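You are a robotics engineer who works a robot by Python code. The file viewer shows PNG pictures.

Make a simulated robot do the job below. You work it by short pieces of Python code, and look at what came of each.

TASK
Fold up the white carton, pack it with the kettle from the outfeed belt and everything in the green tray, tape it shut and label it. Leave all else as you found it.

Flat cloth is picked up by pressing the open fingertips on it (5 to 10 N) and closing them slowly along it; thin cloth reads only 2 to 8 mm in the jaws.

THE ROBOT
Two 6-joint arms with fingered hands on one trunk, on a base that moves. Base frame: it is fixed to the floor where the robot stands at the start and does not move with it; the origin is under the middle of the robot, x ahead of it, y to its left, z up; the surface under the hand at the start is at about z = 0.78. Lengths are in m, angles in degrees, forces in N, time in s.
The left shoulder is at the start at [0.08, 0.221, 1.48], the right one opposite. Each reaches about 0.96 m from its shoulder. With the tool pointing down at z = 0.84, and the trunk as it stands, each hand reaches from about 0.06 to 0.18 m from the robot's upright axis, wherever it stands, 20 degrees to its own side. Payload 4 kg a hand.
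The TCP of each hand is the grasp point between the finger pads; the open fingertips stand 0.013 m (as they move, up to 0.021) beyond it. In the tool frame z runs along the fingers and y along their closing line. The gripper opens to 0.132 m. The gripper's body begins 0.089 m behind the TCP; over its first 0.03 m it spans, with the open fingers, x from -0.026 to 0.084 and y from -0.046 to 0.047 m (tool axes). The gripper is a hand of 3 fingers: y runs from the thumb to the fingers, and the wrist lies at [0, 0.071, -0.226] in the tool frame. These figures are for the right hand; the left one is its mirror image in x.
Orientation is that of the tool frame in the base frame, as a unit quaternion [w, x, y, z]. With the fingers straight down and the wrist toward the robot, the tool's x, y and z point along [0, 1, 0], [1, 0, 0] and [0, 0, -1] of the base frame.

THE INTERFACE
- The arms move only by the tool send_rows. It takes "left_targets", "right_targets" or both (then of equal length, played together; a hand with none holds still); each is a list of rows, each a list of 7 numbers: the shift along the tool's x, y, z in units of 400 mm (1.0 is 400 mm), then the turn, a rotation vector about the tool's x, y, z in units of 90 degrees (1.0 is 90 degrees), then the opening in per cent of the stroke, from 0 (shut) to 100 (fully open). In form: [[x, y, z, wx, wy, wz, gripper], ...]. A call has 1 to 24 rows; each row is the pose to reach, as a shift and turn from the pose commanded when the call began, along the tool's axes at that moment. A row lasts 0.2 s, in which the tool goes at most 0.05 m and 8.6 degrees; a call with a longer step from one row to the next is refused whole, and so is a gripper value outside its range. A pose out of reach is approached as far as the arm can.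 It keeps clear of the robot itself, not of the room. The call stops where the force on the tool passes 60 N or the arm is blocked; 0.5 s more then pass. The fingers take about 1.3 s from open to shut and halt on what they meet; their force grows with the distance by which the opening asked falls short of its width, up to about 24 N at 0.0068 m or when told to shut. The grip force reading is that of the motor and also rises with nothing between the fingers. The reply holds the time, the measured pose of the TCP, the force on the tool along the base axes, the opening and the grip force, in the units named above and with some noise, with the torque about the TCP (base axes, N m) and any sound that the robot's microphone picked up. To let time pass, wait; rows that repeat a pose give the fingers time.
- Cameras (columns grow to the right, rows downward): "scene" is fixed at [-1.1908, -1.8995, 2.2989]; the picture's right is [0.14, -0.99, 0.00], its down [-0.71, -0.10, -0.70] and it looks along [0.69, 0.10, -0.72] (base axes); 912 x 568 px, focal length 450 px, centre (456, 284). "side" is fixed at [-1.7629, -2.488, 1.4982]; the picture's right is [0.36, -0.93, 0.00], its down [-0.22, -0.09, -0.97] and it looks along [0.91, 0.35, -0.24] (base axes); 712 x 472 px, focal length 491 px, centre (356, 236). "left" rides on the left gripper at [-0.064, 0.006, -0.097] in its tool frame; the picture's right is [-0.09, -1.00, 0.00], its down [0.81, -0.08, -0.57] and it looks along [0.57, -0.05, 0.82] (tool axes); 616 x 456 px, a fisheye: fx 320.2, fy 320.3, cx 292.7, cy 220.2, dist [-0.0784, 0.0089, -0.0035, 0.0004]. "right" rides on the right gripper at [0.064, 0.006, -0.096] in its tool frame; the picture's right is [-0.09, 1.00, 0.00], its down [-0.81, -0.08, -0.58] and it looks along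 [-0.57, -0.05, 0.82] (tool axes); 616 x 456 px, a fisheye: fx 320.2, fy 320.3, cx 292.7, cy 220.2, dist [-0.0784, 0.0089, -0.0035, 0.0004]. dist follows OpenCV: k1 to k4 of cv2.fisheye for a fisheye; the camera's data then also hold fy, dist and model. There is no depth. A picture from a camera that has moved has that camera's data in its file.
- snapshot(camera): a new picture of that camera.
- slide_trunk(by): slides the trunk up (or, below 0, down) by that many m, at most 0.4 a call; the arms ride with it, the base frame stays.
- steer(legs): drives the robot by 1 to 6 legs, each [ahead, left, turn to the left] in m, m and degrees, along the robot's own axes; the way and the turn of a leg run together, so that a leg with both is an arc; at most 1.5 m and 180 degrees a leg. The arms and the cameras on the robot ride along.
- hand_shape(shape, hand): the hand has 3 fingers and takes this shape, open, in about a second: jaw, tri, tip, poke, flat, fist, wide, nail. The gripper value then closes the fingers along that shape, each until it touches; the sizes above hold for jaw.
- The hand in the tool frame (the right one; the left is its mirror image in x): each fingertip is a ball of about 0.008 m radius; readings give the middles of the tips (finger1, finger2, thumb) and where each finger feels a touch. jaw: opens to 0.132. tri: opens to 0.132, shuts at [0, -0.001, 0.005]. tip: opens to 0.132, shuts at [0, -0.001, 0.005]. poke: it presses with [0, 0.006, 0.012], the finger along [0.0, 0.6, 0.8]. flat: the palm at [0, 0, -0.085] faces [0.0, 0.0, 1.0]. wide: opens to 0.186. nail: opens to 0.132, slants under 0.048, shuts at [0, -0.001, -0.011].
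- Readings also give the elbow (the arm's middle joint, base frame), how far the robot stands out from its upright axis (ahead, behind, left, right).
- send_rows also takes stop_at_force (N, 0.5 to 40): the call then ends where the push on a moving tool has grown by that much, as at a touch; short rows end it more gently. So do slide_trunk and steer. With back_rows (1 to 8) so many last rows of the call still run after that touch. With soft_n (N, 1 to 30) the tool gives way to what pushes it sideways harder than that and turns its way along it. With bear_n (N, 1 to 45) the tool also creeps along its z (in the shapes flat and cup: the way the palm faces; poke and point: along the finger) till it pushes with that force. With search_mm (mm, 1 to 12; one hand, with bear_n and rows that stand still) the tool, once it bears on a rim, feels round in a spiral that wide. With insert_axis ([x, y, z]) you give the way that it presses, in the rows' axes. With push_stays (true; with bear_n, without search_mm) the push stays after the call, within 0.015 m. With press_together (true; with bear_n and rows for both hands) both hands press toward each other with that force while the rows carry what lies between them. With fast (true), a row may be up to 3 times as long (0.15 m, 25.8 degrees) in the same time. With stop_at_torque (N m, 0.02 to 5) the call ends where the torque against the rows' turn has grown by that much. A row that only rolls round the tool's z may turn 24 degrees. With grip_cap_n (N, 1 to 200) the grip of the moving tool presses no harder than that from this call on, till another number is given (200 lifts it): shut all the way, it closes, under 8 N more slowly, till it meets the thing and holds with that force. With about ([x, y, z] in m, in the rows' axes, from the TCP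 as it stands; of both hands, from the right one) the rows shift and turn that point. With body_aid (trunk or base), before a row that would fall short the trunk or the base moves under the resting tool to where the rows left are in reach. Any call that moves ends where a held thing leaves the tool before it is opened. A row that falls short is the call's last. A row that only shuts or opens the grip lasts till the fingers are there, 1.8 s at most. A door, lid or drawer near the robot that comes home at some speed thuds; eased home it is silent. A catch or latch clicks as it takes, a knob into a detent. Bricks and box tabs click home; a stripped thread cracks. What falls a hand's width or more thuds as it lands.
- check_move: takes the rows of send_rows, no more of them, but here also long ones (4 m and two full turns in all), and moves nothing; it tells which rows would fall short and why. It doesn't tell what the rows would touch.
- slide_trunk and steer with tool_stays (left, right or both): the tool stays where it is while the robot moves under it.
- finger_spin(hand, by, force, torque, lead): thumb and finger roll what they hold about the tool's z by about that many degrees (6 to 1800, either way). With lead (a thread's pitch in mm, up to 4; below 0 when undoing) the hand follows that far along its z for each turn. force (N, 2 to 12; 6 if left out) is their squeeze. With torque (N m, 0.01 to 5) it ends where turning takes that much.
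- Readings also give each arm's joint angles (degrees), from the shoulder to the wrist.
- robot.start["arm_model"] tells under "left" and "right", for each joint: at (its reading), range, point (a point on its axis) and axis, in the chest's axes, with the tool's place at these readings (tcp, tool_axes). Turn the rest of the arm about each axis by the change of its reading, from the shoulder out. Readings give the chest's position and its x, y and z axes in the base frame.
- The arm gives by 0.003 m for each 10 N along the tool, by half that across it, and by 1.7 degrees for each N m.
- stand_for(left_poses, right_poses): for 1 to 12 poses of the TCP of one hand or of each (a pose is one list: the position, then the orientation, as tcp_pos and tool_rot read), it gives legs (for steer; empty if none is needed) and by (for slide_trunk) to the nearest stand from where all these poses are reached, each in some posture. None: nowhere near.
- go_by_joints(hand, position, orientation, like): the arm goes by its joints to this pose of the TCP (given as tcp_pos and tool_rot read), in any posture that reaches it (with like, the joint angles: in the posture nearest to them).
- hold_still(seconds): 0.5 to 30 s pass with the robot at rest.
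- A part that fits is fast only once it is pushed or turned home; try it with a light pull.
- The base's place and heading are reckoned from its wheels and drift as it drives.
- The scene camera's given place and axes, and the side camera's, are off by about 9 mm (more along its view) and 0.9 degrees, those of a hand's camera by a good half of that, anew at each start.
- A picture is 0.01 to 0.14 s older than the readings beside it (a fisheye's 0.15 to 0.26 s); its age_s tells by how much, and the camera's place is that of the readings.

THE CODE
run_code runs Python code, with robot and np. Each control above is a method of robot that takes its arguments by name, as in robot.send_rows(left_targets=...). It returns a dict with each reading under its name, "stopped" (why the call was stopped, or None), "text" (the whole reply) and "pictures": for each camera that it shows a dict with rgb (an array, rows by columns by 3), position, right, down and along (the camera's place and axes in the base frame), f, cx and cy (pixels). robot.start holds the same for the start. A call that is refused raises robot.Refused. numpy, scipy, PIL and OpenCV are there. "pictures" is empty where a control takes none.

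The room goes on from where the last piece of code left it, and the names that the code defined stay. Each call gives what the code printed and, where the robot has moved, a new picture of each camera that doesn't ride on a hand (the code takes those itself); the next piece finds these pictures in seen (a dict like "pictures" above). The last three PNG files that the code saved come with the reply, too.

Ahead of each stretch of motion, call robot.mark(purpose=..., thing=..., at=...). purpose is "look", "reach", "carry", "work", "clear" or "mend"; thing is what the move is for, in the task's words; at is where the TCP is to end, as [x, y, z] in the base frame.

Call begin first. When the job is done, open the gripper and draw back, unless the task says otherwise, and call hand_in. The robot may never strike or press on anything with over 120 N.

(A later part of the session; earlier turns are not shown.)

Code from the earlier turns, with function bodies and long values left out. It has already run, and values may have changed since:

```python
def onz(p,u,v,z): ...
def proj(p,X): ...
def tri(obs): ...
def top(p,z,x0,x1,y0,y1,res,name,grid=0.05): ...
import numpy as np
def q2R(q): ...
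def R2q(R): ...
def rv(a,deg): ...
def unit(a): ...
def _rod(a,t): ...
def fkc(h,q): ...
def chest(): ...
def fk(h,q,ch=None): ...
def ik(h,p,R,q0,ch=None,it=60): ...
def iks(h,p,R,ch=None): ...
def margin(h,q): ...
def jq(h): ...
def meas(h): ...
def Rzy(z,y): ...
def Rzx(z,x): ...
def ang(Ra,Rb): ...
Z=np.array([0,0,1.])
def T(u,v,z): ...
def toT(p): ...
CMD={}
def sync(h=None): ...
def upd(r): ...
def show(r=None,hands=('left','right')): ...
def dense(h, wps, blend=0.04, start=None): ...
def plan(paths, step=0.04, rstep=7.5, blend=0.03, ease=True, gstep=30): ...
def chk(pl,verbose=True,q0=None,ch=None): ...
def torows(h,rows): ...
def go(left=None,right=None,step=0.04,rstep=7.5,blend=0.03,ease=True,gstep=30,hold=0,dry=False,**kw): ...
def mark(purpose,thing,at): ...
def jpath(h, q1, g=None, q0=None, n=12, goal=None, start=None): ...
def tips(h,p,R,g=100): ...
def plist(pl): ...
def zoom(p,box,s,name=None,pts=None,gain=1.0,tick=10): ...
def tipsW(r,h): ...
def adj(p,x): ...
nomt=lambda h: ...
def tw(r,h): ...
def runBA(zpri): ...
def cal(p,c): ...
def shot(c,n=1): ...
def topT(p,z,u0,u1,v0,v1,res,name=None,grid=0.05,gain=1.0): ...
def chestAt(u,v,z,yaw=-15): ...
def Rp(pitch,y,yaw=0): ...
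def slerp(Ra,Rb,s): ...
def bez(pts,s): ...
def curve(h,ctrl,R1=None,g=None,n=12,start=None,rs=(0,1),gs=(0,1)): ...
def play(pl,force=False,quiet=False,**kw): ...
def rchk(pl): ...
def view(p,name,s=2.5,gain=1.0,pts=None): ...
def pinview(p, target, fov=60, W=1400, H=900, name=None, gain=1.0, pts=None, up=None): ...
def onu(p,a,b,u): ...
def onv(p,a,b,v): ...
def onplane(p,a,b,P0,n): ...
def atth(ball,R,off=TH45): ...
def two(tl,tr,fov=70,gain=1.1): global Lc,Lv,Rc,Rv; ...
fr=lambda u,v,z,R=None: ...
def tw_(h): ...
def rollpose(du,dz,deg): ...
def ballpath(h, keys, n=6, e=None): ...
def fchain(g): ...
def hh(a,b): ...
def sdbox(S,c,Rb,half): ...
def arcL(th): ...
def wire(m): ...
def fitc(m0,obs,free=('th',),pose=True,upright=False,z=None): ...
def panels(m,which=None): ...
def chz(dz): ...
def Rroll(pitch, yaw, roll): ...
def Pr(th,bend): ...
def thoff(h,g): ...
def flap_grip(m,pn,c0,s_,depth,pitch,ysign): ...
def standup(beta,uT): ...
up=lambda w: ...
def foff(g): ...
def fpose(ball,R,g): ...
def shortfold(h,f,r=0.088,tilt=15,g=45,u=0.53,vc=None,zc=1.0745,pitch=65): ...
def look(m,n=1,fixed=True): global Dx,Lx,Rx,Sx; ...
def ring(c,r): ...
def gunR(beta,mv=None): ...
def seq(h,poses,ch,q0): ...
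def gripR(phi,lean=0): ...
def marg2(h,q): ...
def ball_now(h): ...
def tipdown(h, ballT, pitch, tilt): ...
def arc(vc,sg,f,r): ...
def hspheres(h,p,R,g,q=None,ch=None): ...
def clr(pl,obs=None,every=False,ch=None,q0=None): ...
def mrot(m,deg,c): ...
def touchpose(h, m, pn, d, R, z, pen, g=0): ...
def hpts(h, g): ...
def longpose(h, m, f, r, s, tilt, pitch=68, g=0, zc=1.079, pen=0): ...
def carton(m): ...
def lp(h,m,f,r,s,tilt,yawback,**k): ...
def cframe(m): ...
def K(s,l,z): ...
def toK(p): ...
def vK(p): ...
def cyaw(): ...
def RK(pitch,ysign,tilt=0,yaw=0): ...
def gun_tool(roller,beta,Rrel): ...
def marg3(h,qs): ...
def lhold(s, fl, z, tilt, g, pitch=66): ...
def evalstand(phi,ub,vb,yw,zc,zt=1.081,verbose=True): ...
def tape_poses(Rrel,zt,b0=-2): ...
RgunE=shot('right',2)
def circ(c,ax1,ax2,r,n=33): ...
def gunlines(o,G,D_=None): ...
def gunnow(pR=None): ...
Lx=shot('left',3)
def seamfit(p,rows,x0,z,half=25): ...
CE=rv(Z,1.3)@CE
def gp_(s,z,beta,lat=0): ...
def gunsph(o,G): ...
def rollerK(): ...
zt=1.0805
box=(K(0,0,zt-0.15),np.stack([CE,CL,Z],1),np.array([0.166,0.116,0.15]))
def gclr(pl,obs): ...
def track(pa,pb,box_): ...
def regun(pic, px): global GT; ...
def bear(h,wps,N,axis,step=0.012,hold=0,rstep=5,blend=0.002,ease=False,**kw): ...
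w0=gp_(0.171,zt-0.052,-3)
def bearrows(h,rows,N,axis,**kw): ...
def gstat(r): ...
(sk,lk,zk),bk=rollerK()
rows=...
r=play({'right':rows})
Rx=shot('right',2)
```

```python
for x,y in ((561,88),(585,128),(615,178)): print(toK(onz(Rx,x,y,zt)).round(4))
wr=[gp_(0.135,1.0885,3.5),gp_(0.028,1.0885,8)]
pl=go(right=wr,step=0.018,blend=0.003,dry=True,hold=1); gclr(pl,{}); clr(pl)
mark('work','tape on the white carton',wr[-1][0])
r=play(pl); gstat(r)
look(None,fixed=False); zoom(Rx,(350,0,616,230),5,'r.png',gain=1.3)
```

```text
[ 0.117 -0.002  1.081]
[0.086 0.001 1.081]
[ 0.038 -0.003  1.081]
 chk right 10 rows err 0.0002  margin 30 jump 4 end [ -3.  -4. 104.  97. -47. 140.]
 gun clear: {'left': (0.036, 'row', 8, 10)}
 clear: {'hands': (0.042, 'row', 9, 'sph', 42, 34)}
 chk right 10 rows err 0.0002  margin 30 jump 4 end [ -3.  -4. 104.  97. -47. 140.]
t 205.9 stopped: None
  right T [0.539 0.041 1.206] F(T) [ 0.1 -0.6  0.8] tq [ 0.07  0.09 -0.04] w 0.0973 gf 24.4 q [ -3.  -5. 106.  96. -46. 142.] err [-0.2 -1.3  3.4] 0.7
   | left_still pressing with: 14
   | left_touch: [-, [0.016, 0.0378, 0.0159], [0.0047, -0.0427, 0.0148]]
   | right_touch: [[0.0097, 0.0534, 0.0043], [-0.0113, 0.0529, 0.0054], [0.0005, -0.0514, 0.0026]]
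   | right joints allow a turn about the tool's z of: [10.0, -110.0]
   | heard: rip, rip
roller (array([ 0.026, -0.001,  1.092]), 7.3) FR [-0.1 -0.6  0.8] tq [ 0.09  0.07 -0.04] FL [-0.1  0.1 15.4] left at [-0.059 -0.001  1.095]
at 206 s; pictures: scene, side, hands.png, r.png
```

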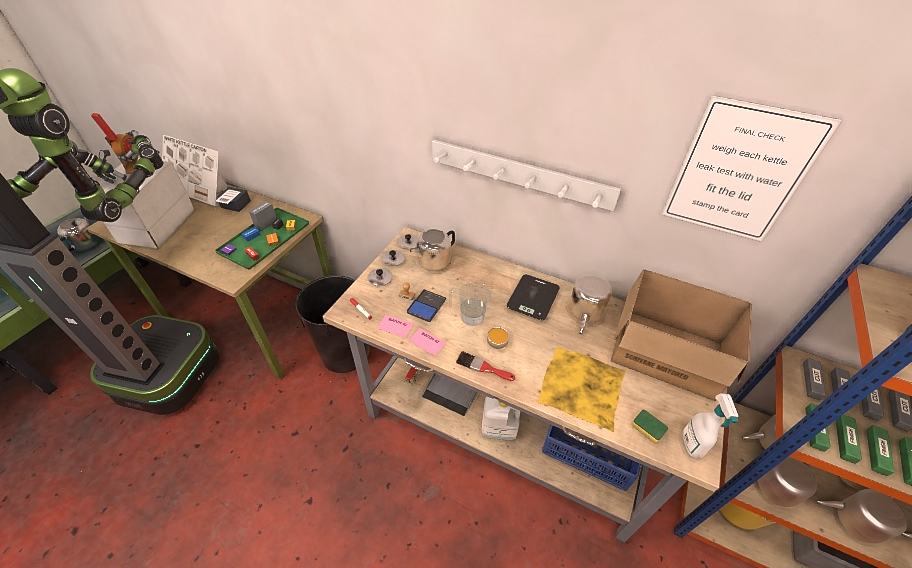

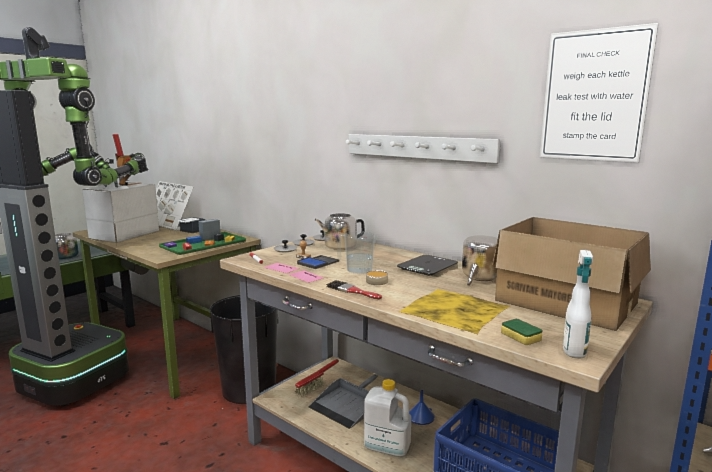

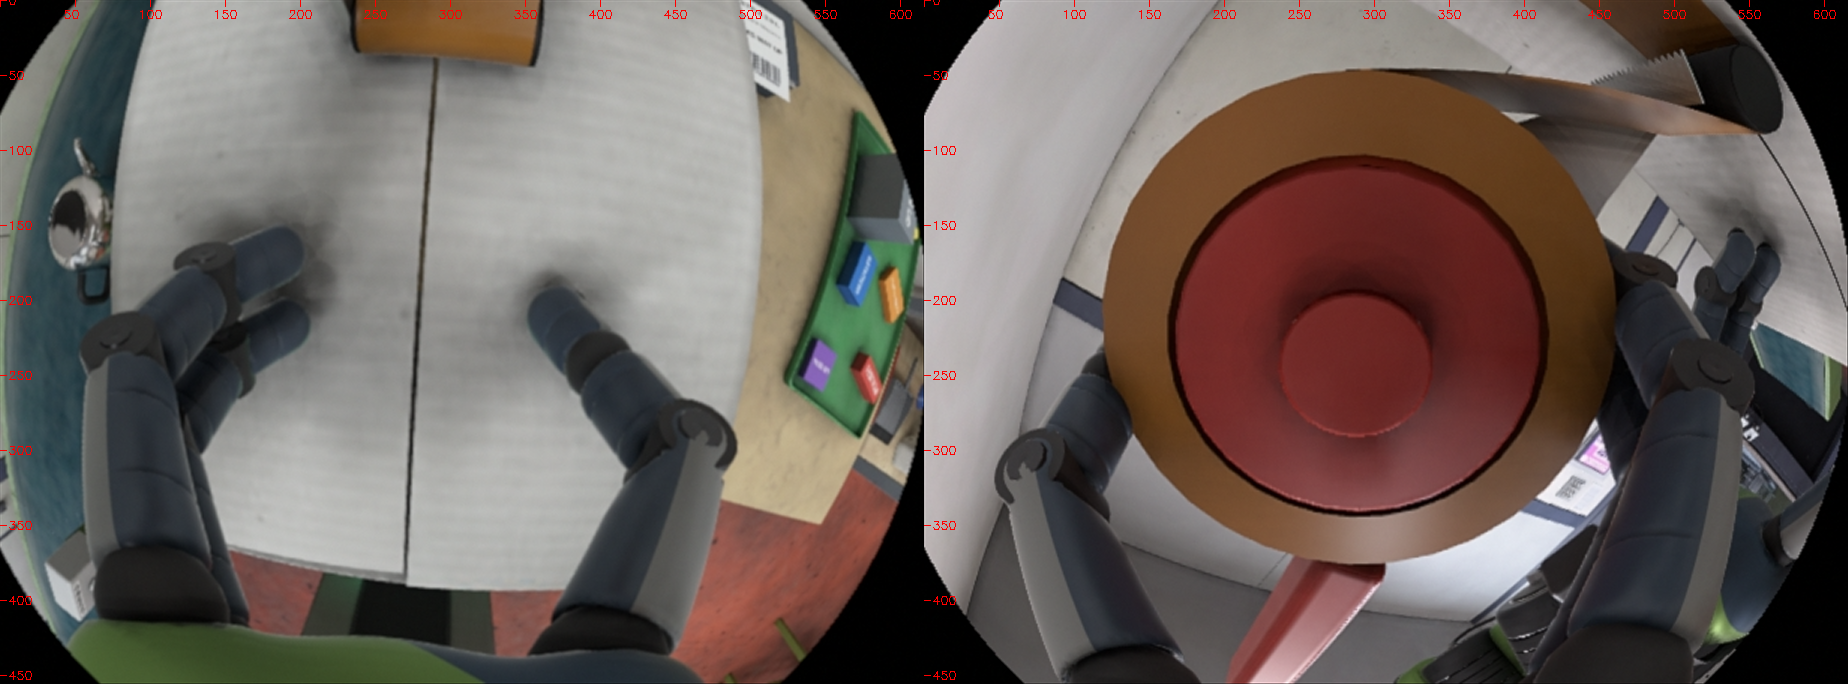

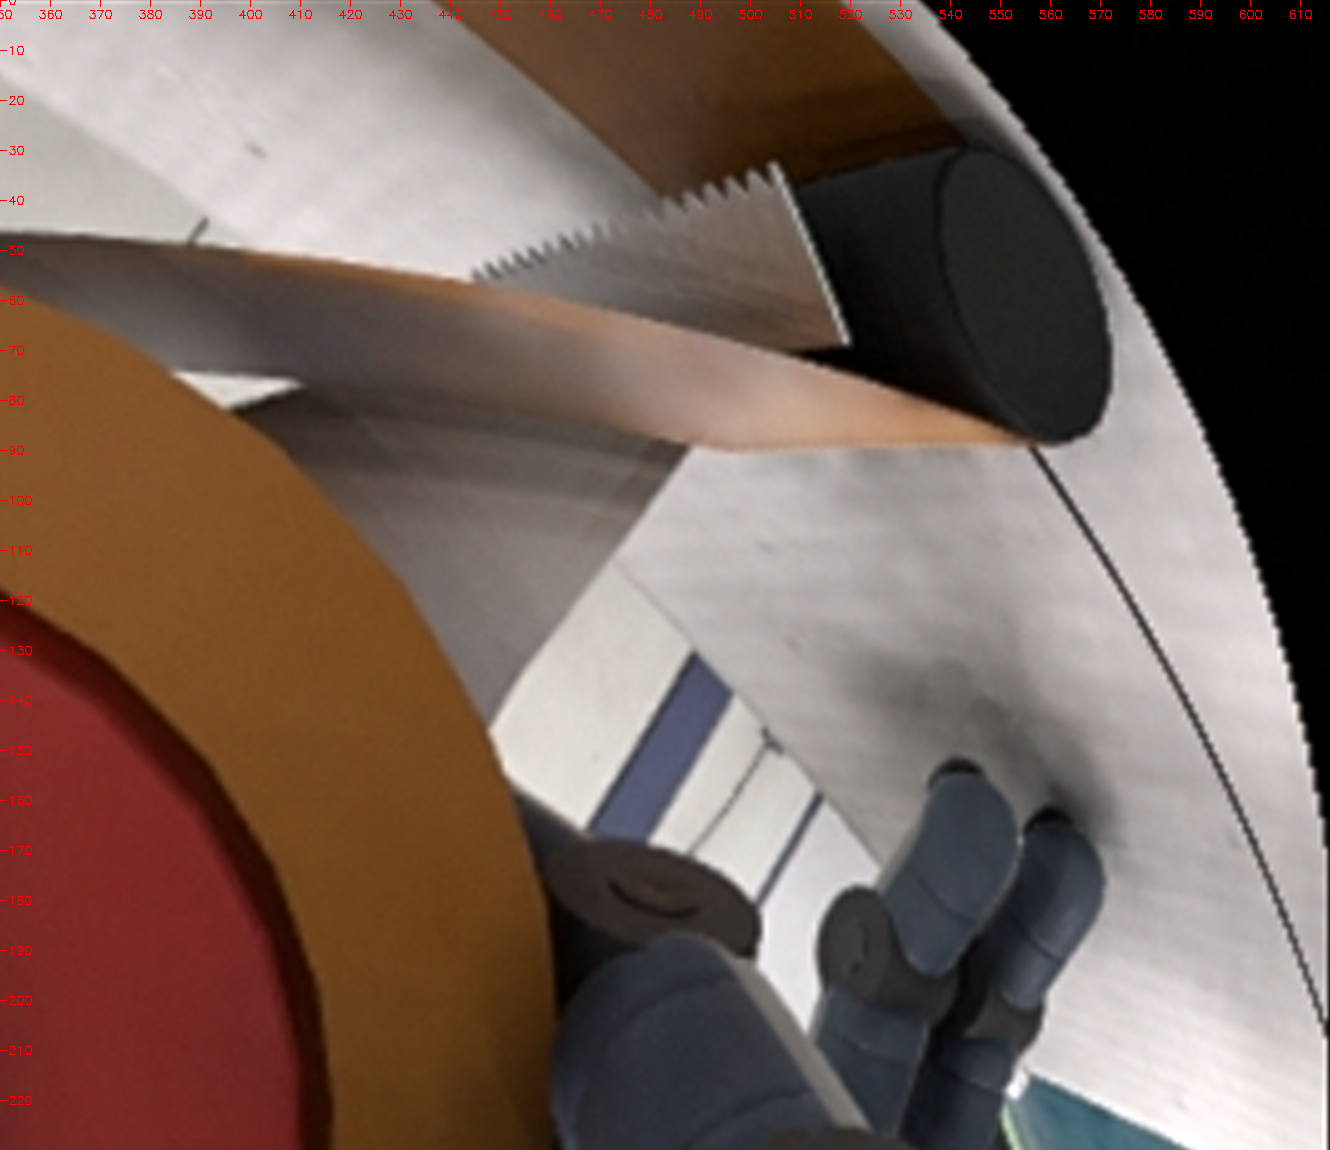

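```python
sync('left'); pL=CMD['left'][0]
RLs=RK(66,1,28); side=K(-0.04,0.083,zt+0.0155)
wl=[(pL+0.018*Z,None,42),(K(-0.058,0.05,zt+0.035),slerp(CMD['left'][1],RLs,0.55),18),(side+0.008*Z,RLs,0),(side,RLs,0)]
pl=go(left=wl,step=0.03,gstep=16,blend=0.006,dry=True); clr(pl,{'box':box}); gclr({**pl,'right':[(*CMD['right'],0)]*len(pl['left'])},{})
mark('work','white carton',side)
r=play(pl); gstat(r)
r=bear('left',[(None,)],12,-Z,hold=3,push_stays=True); gstat(r)
look(None,fixed=False)
```

```text
chk left 7 rows err 0.0002  margin 13 jump 13 end [  6. -23. 125.  68. -79.  85.]
 clear: {'hands': (0.045, 'row', 0, 'sph', 42, 34), 'l-box': (-0.005, 'row', 6, 'sph', 13)}
 gun clear: {'left': (0.039, 'row', 0, 10)}
 chk left 7 rows err 0.0002  margin 13 jump 13 end [  6. -23. 125.  68. -79.  85.]
t 207.9 stopped: None
  left T [0.411 0.102 1.093] F(T) [-2.3  2.   6.5] tq [0.   0.11 0.02] w 0.0 gf 3.6 q [  8. -24. 125.  69. -80.  84.] err [-0.8  4.1 -2.5] 0.3
   | left_touch: [-, [0.0156, 0.0046, 0.0068], -]
   | right_touch: [[0.0095, 0.0543, 0.0049], [-0.0108, 0.0531, 0.0047], [0.0003, -0.0518, 0.0021]]
   | left joints allow a turn about the tool's z of: [60.0, -60.0]
roller (array([ 0.026, -0.001,  1.092]), 7.2) FR [ 0.5 -0.8  2.4] tq [-0.02  0.19  0.02] FL [-1.8  2.5  6.5] left at [-0.04   0.087  1.093]
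 chk left 4 rows err 0.0001  margin 22 jump 1 end [  7. -23. 125.  68. -79.  84.]
t 208.8 stopped: None
  left T [0.411 0.101 1.092] F(T) [ 1.   2.4 10. ] tq [-0.01  0.08 -0.06] w 0.0 gf 23.9 q [  8. -24. 125.  69. -80.  84.] err [0. 0. 0.] 0.0
   | left_mean force: [-0.57, 2.52, 7.22]
   | left_still pressing with: 12
   | right_mean force: [-0.09, -0.66, 1.66]
   | right_touch: [[0.0105, 0.054, 0.0051], [-0.0107, 0.0528, 0.0049], [-0.0009, -0.0515, 0.0033]]
   | left joints allow a turn about the tool's z of: [60.0, -60.0]
roller (array([ 0.026, -0.001,  1.092]), 7.2) FR [ 0.6 -0.7  1.2] tq [-0.08  0.21  0.02] FL [ 1.5  2.1 10. ] left at [-0.04   0.087  1.092]
at 209 s; pictures: scene, side, hands.png
```

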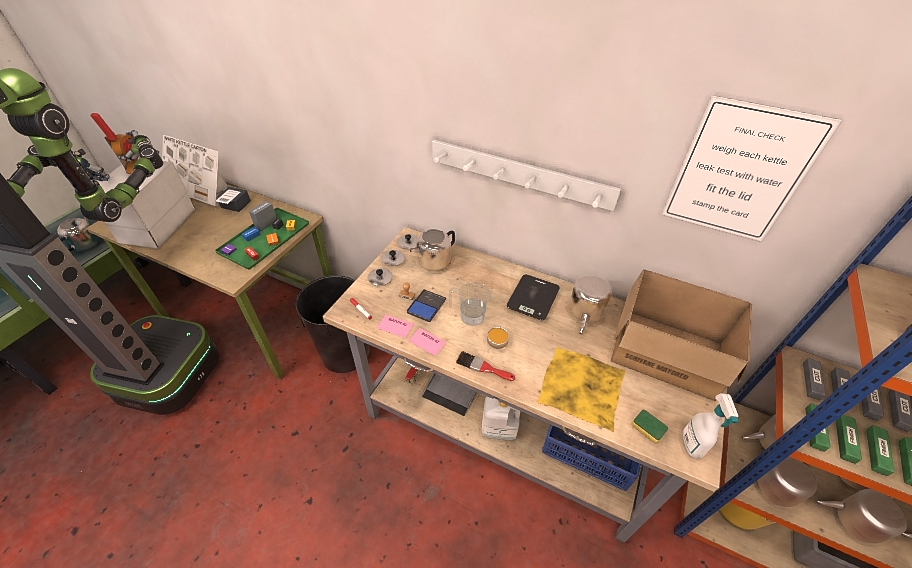

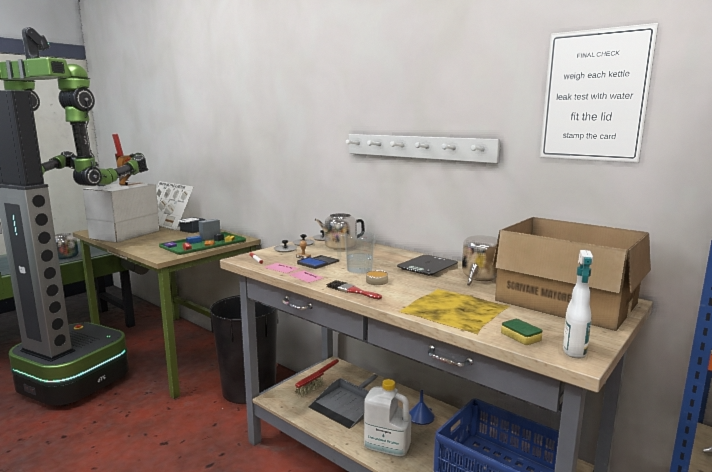

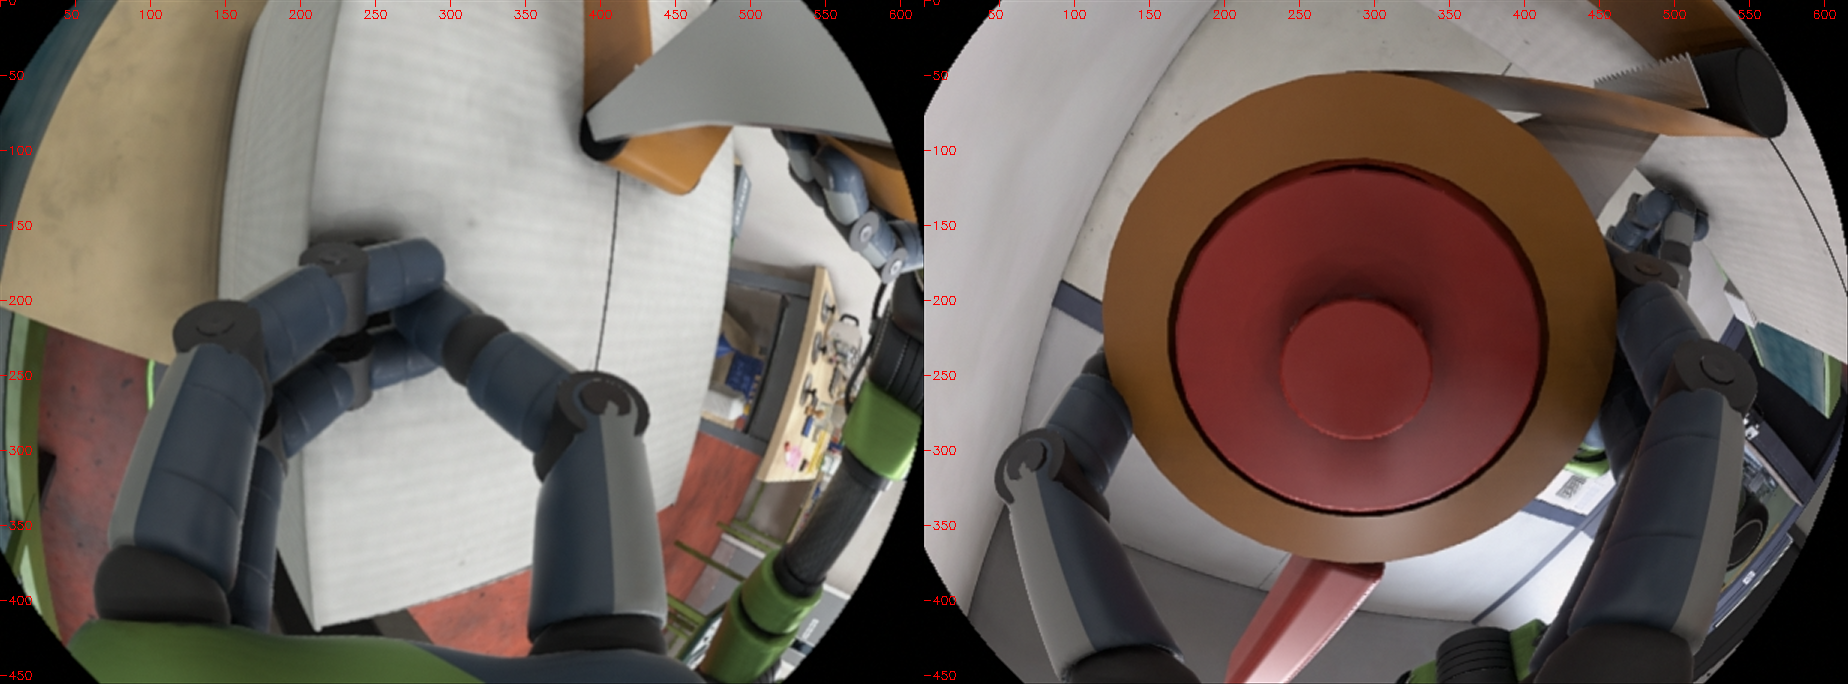

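```python
wr=[gp_(-0.03,1.0885,20,0.001),gp_(-0.10,1.0885,40,0.001),gp_(-0.150,1.0885,54,0.001)]
pl=go(right=wr,step=0.022,rstep=4,blend=0.004,dry=True,hold=1); gclr(pl,{}); clr(pl,{'box':box}); t_=rchk(pl)
mark('work','tape on the white carton',wr[-1][0])
r=play(pl); gstat(r)
look(None,fixed=False); zoom(Rx,(350,0,616,230),5,'r.png',gain=1.3,pts=[np.array([K(-0.1645,0.1,1.0765),K(-0.1645,-0.1,1.0765)]),np.array([K(-0.1615,0.1,zt),K(-0.1615,-0.1,zt)])])
```

```text
chk right 15 rows err 0.0002  margin 25 jump 7 end [ -4. -41. 115. 134. -82.  67.]
 gun clear: {'left': (0.037, 'row', 5, 11)}
 clear: {}
 RCHK: every row is in reach
right fingertips at the last pose, as now bent (base frame): [[0.267, -0.09, 1.143], [0.244, -0.081, 1.145], [0.264, -0.087, 1.259]]
 chk right 15 rows err 0.0002  margin 25 jump 7 end [ -4. -41. 115. 134. -82.  67.]
t 212.3 stopped: None
  right T [ 0.272 -0.02   1.204] F(T) [-0.9  0.2 -4.6] tq [ 0.03 -0.07 -0.02] w 0.0963 gf 23.3 q [ -4. -42. 116. 134. -82.  68.] err [-1.5  0.7  5.1] 0.4
   | left_still pressing with: 12
   | left_touch: [-, [0.0153, 0.0195, -0.0039], -]
   | right_touch: [[0.0096, 0.0545, 0.0041], [-0.0106, 0.0543, 0.0047], [0.0003, -0.0517, 0.0034]]
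   | right joints allow a turn about the tool's z of: [50.0, -70.0]
   | heard: rip, rip
roller (array([-0.152,  0.003,  1.093]), 53.7) FR [-0.8  0.4 -4.6] tq [ 0.01 -0.08 -0.02] FL [ 2.3  2.  11.7] left at [-0.04   0.086  1.089]
at 212 s; pictures: scene, side, hands.png, r.png
```

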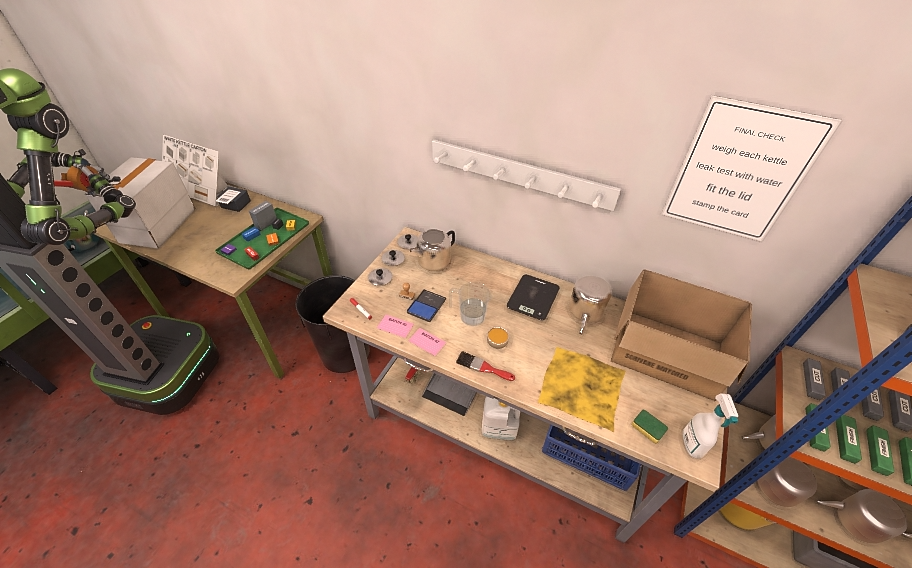

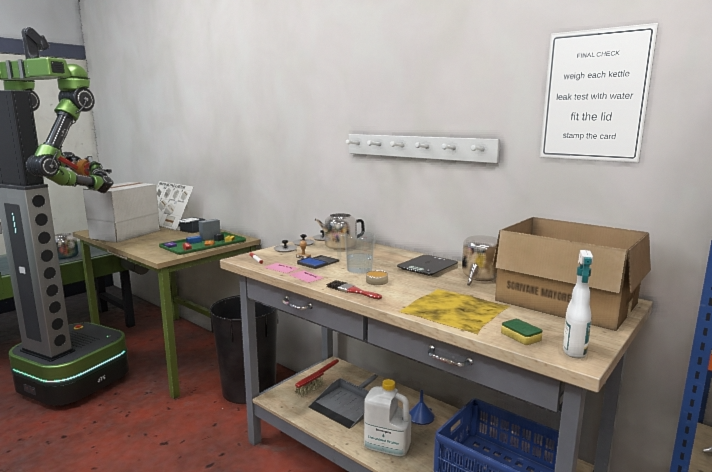

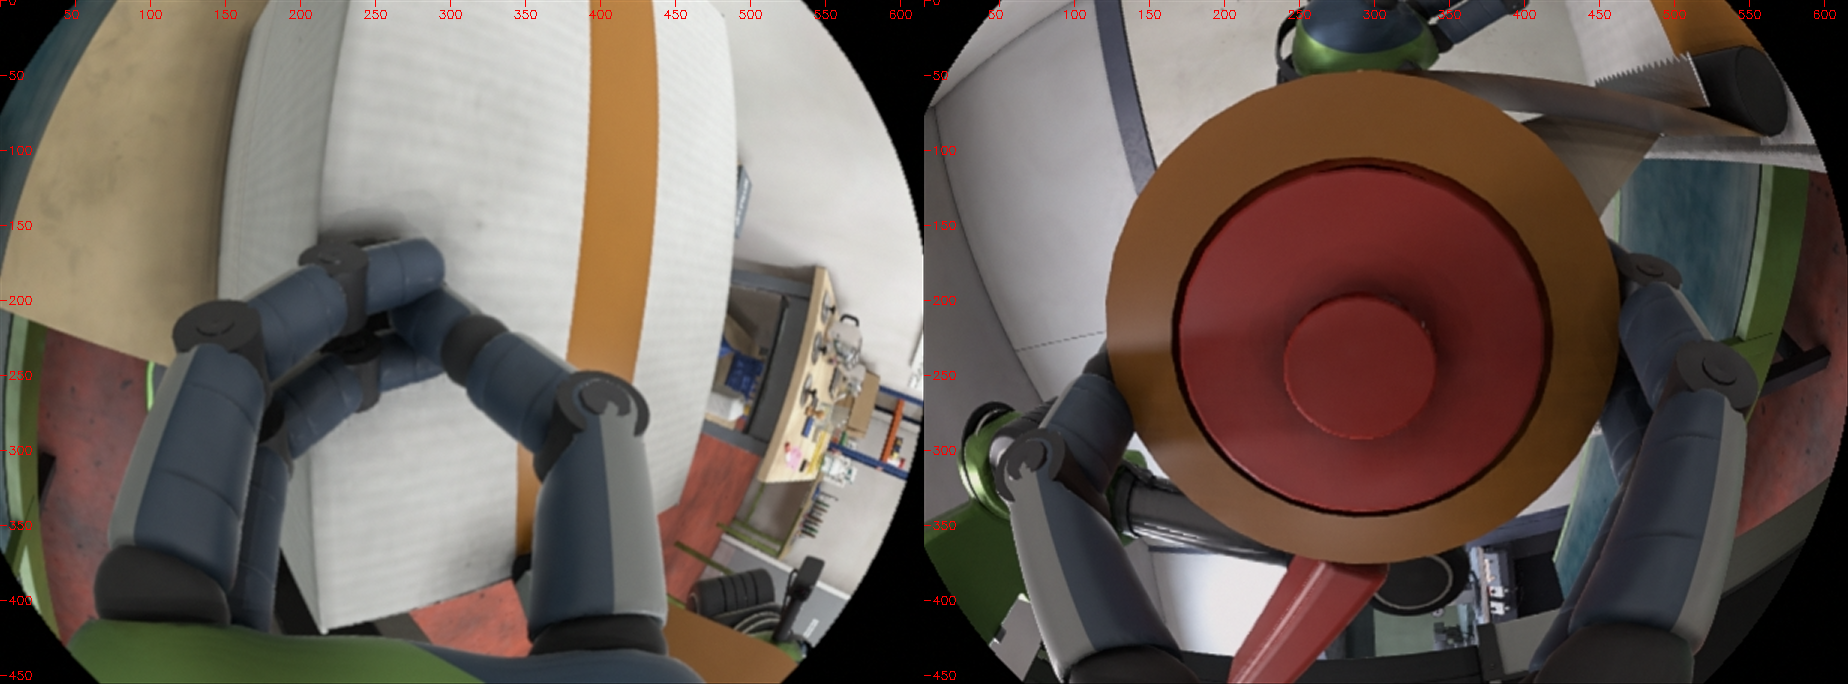

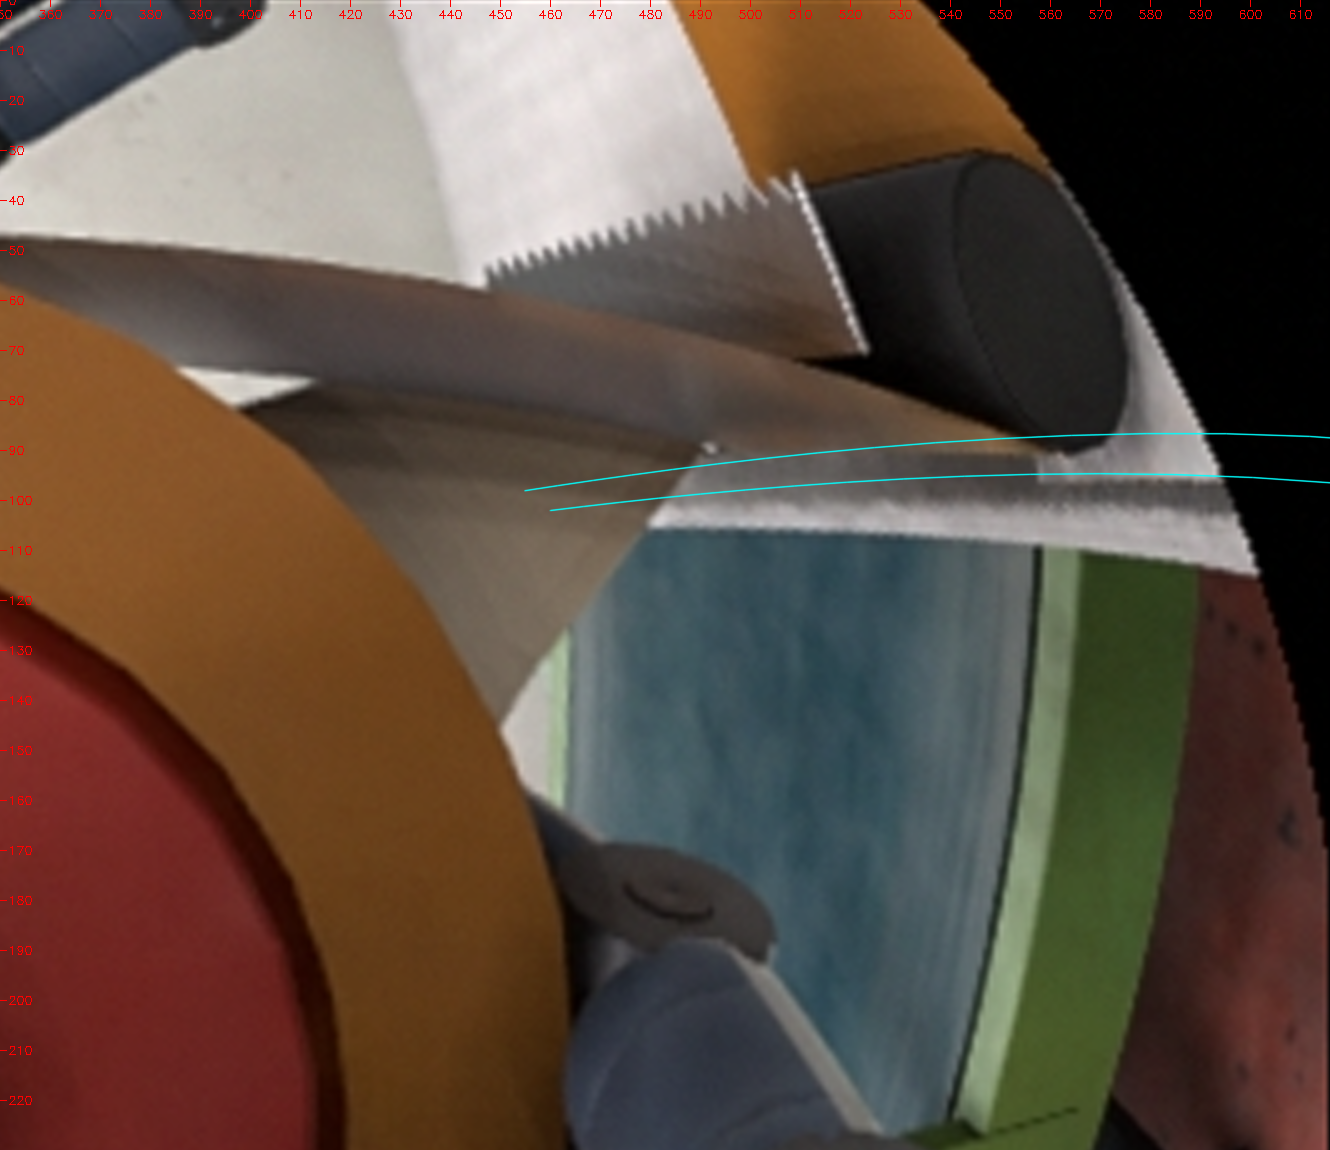

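```python
sync('right'); regun(Rx,(558,60)); print(rollerK())
for x,y in ((490,105),(540,108),(595,114)): print('wall edge',toK(onz(Rx,x,y,1.0765)).round(4))
for x,y in ((558,96),(590,96)): print('right flap end',toK(onz(Rx,x,y,zt)).round(4))
for x,y in ((216,421),(300,396),(340,386)): print('left cam near end',toK(onz(Lx,x,y,1.078)).round(4))
for x,y in ((393,20),(392,120),(381,230),(346,310),(437,20),(438,120),(424,240)): print('tape edge',toK(onz(Lx,x,y,zt)).round(4))
```

```text
regun [-1.7  2.2 -0. ] -0.5
(array([-0.152,  0.003,  1.091]), 53.2)
wall edge [-0.168  0.059  1.077]
wall edge [-0.171  0.009  1.077]
wall edge [-0.172 -0.031  1.077]
right flap end [-0.165 -0.01   1.081]
right flap end [-0.165 -0.032  1.081]
left cam near end [-0.162  0.11   1.078]
left cam near end [-0.158  0.055  1.078]
left cam near end [-0.162  0.023  1.078]
tape edge [0.07  0.02  1.081]
tape edge [0.007 0.018 1.081]
tape edge [-0.053  0.017  1.081]
tape edge [-0.098  0.034  1.081]
tape edge [ 0.095 -0.027  1.081]
tape edge [ 0.018 -0.027  1.081]
tape edge [-0.061 -0.027  1.081]
at 212 s; pictures: none, as the robot has not moved
```

```python
rows=[gp_(s_,z_,b_,0.002) for s_,z_,b_ in ((-0.152,1.0875,54),(-0.155,1.0865,55),(-0.161,1.0865,56),(-0.167,1.0865,57),(-0.1725,1.0855,58),(-0.177,1.082,58),(-0.1795,1.0765,58),(-0.1795,1.070,58),(-0.1795,1.067,58),(-0.1795,1.067,58))]
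mark('work','tape on the white carton',rows[-1][0])
r=play({'right':rows}); gstat(r)
look(None,fixed=False); zoom(Rx,(350,0,616,230),5,'r.png',gain=1.3)
```

```text
chk right 10 rows err 0.0002  margin 22 jump 2 end [ -6. -44. 111. 135. -89.  58.]
t 214.7 stopped: None
  right T [ 0.234 -0.029  1.176] F(T) [-1.  -1.  -1.9] tq [-0.02  0.03  0.  ] w 0.0963 gf 24.3 q [ -5. -44. 111. 135. -90.  58.] err [-1.7 -0.4  0.6] 0.4
   | left_still pressing with: 12
   | left_touch: [-, [0.0153, 0.0189, -0.004], -]
   | right_touch: [[0.0099, 0.053, 0.0041], [-0.011, 0.0534, 0.0053], [-0.0001, -0.0512, 0.0035]]
   | right joints allow a turn about the tool's z of: [30.0, -50.0]
   | heard: snap, rip
roller (array([-0.182,  0.002,  1.067]), 57.7) FR [-1.2 -0.7 -1.9] tq [-0.01  0.03  0.  ] FL [ 3.4  2.3 10.7] left at [-0.04   0.085  1.089]
at 215 s; pictures: scene, side, hands.png, r.png
```

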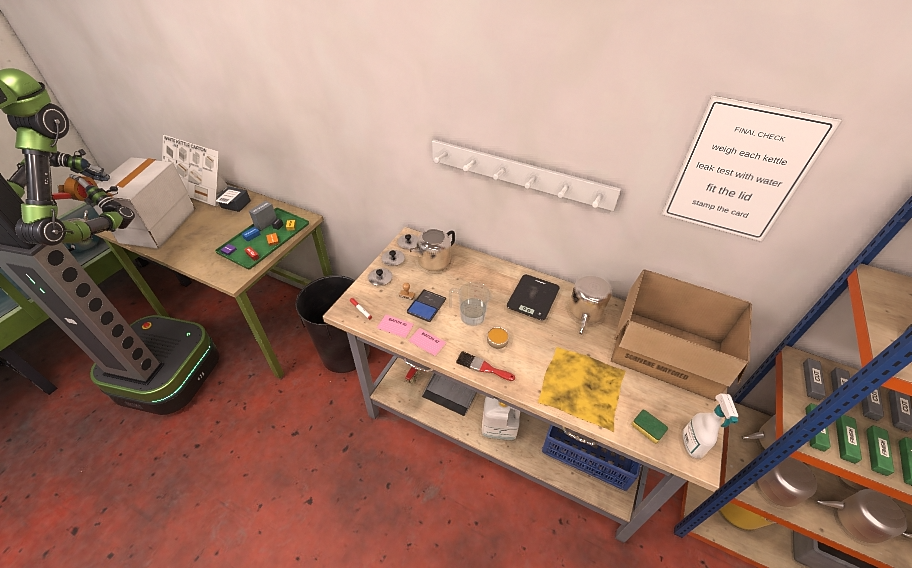

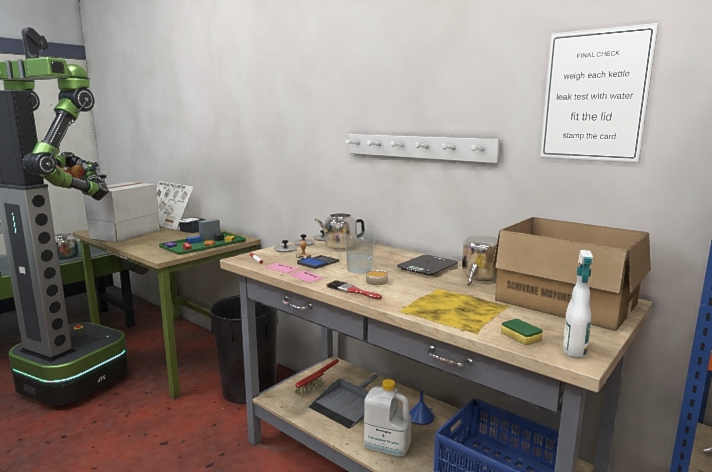

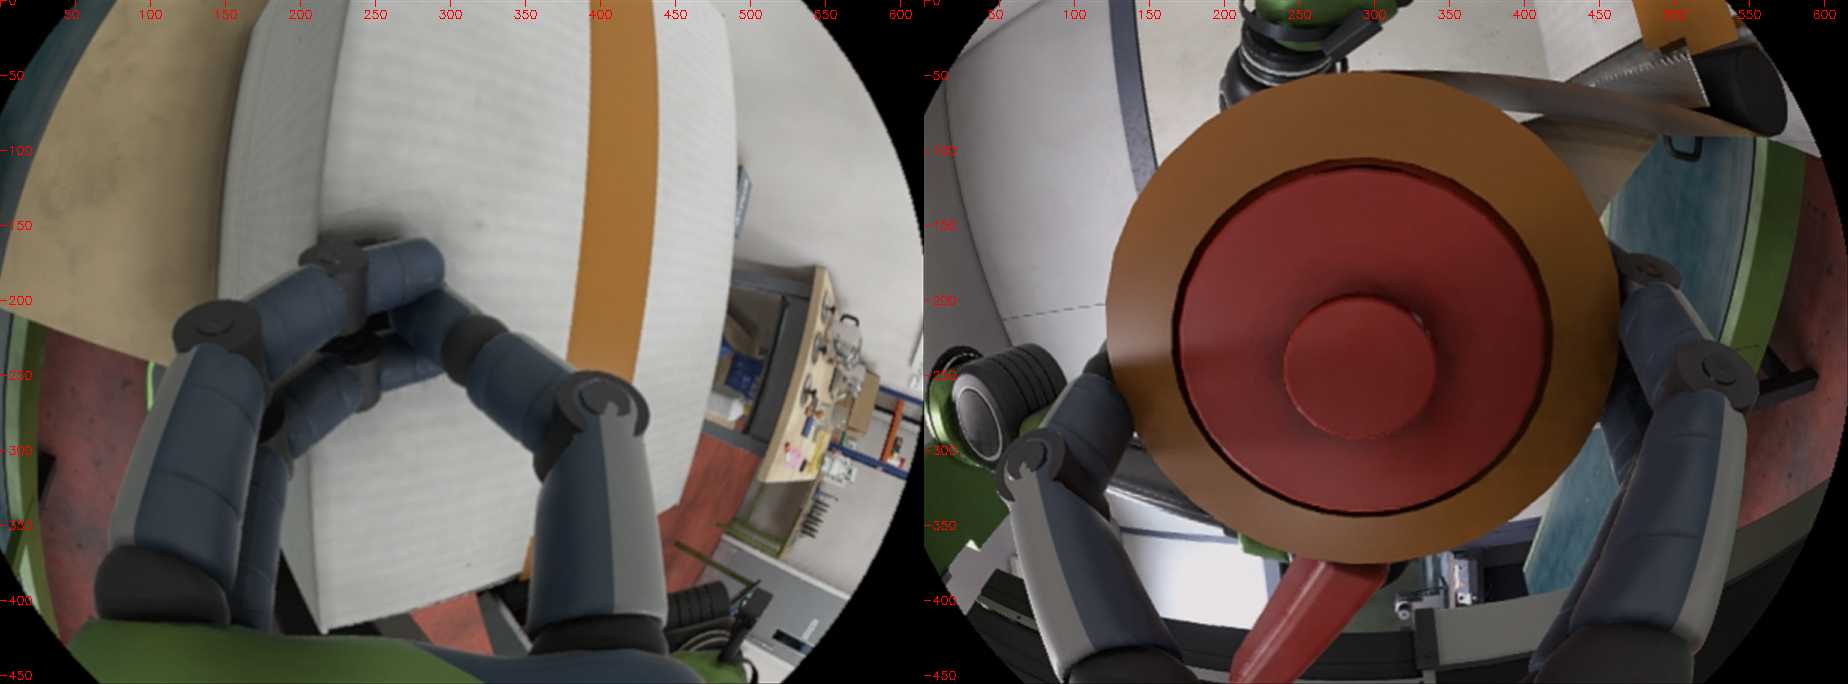

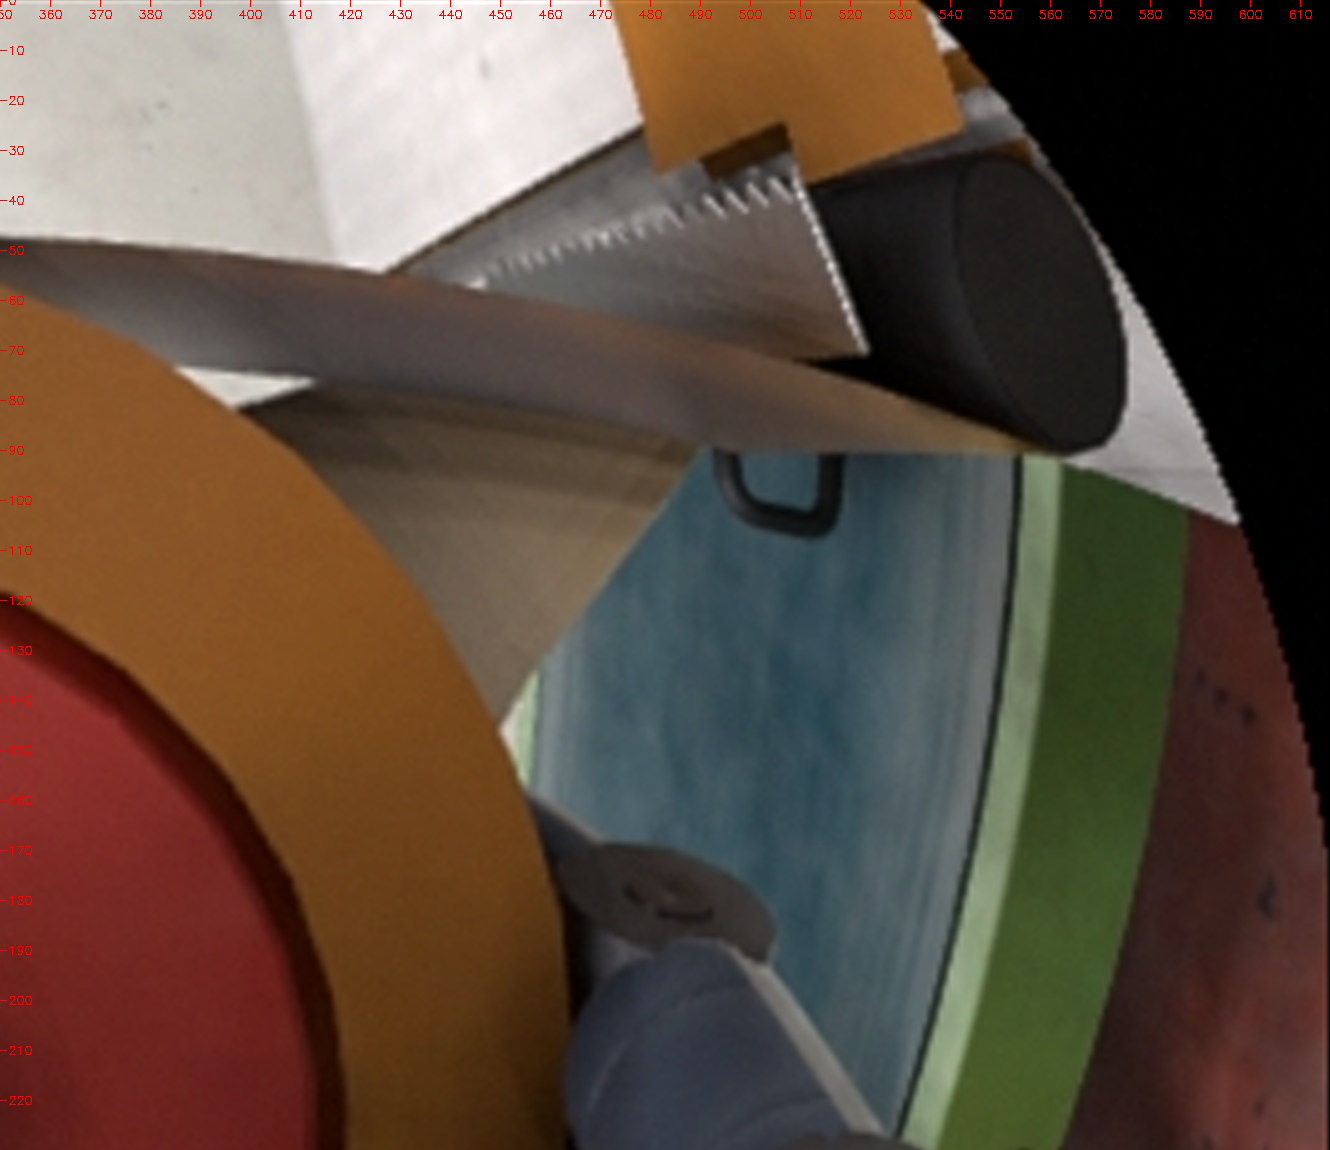

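```python
Rsnap=shot('right',6); zoom(Rsnap,(440,0,600,100),10,'b.png',gain=1.6)
Sx=shot('scene',6); zoom(Sx,(80,145,180,215),14,'a.png')
sync('right'); (sk,lk,zk),bk=rollerK()
rows=[gp_(sk+0.002,zk,bk,lk)]*3+[gp_(sk+0.002,z,bk,lk) for z in zk-np.cumsum([0.003,0.005,0.007,0.007,0.007,0.006,0.003])]
mark('work','tape on the white carton',rows[-1][0])
r=bearrows('right',rows,4.5,CE); gstat(r)
Rx=shot('right',3); zoom(Rx,(400,0,616,130),7,'r.png',gain=1.6)
```

```text
t 217.3 stopped: None
  right T [ 0.234 -0.03   1.137] F(T) [-0.1 -0.3 -4.9] tq [-0.   -0.07 -0.01] w 0.0958 gf 24.3 q [ -5. -42. 103. 135. -94.  54.] err [0. 0. 0.] 0.0
   | left_still pressing with: 12
   | left_touch: [-, [0.0142, 0.0191, -0.0039], -]
   | right_touch: [[0.0089, 0.0525, 0.0047], [-0.0116, 0.0536, 0.005], [0.0, -0.0507, 0.0042]]
   | right joints allow a turn about the tool's z of: [30.0, -40.0]
   | heard: rip, rip
roller (array([-0.182,  0.002,  1.029]), 57.9) FR [-0.2 -0.3 -4.9] tq [-0.02 -0.07 -0.01] FL [ 0.3  0.6 11.5] left at [-0.04   0.086  1.089]
at 217 s; pictures: scene, side, b.png, a.png, r.png
```

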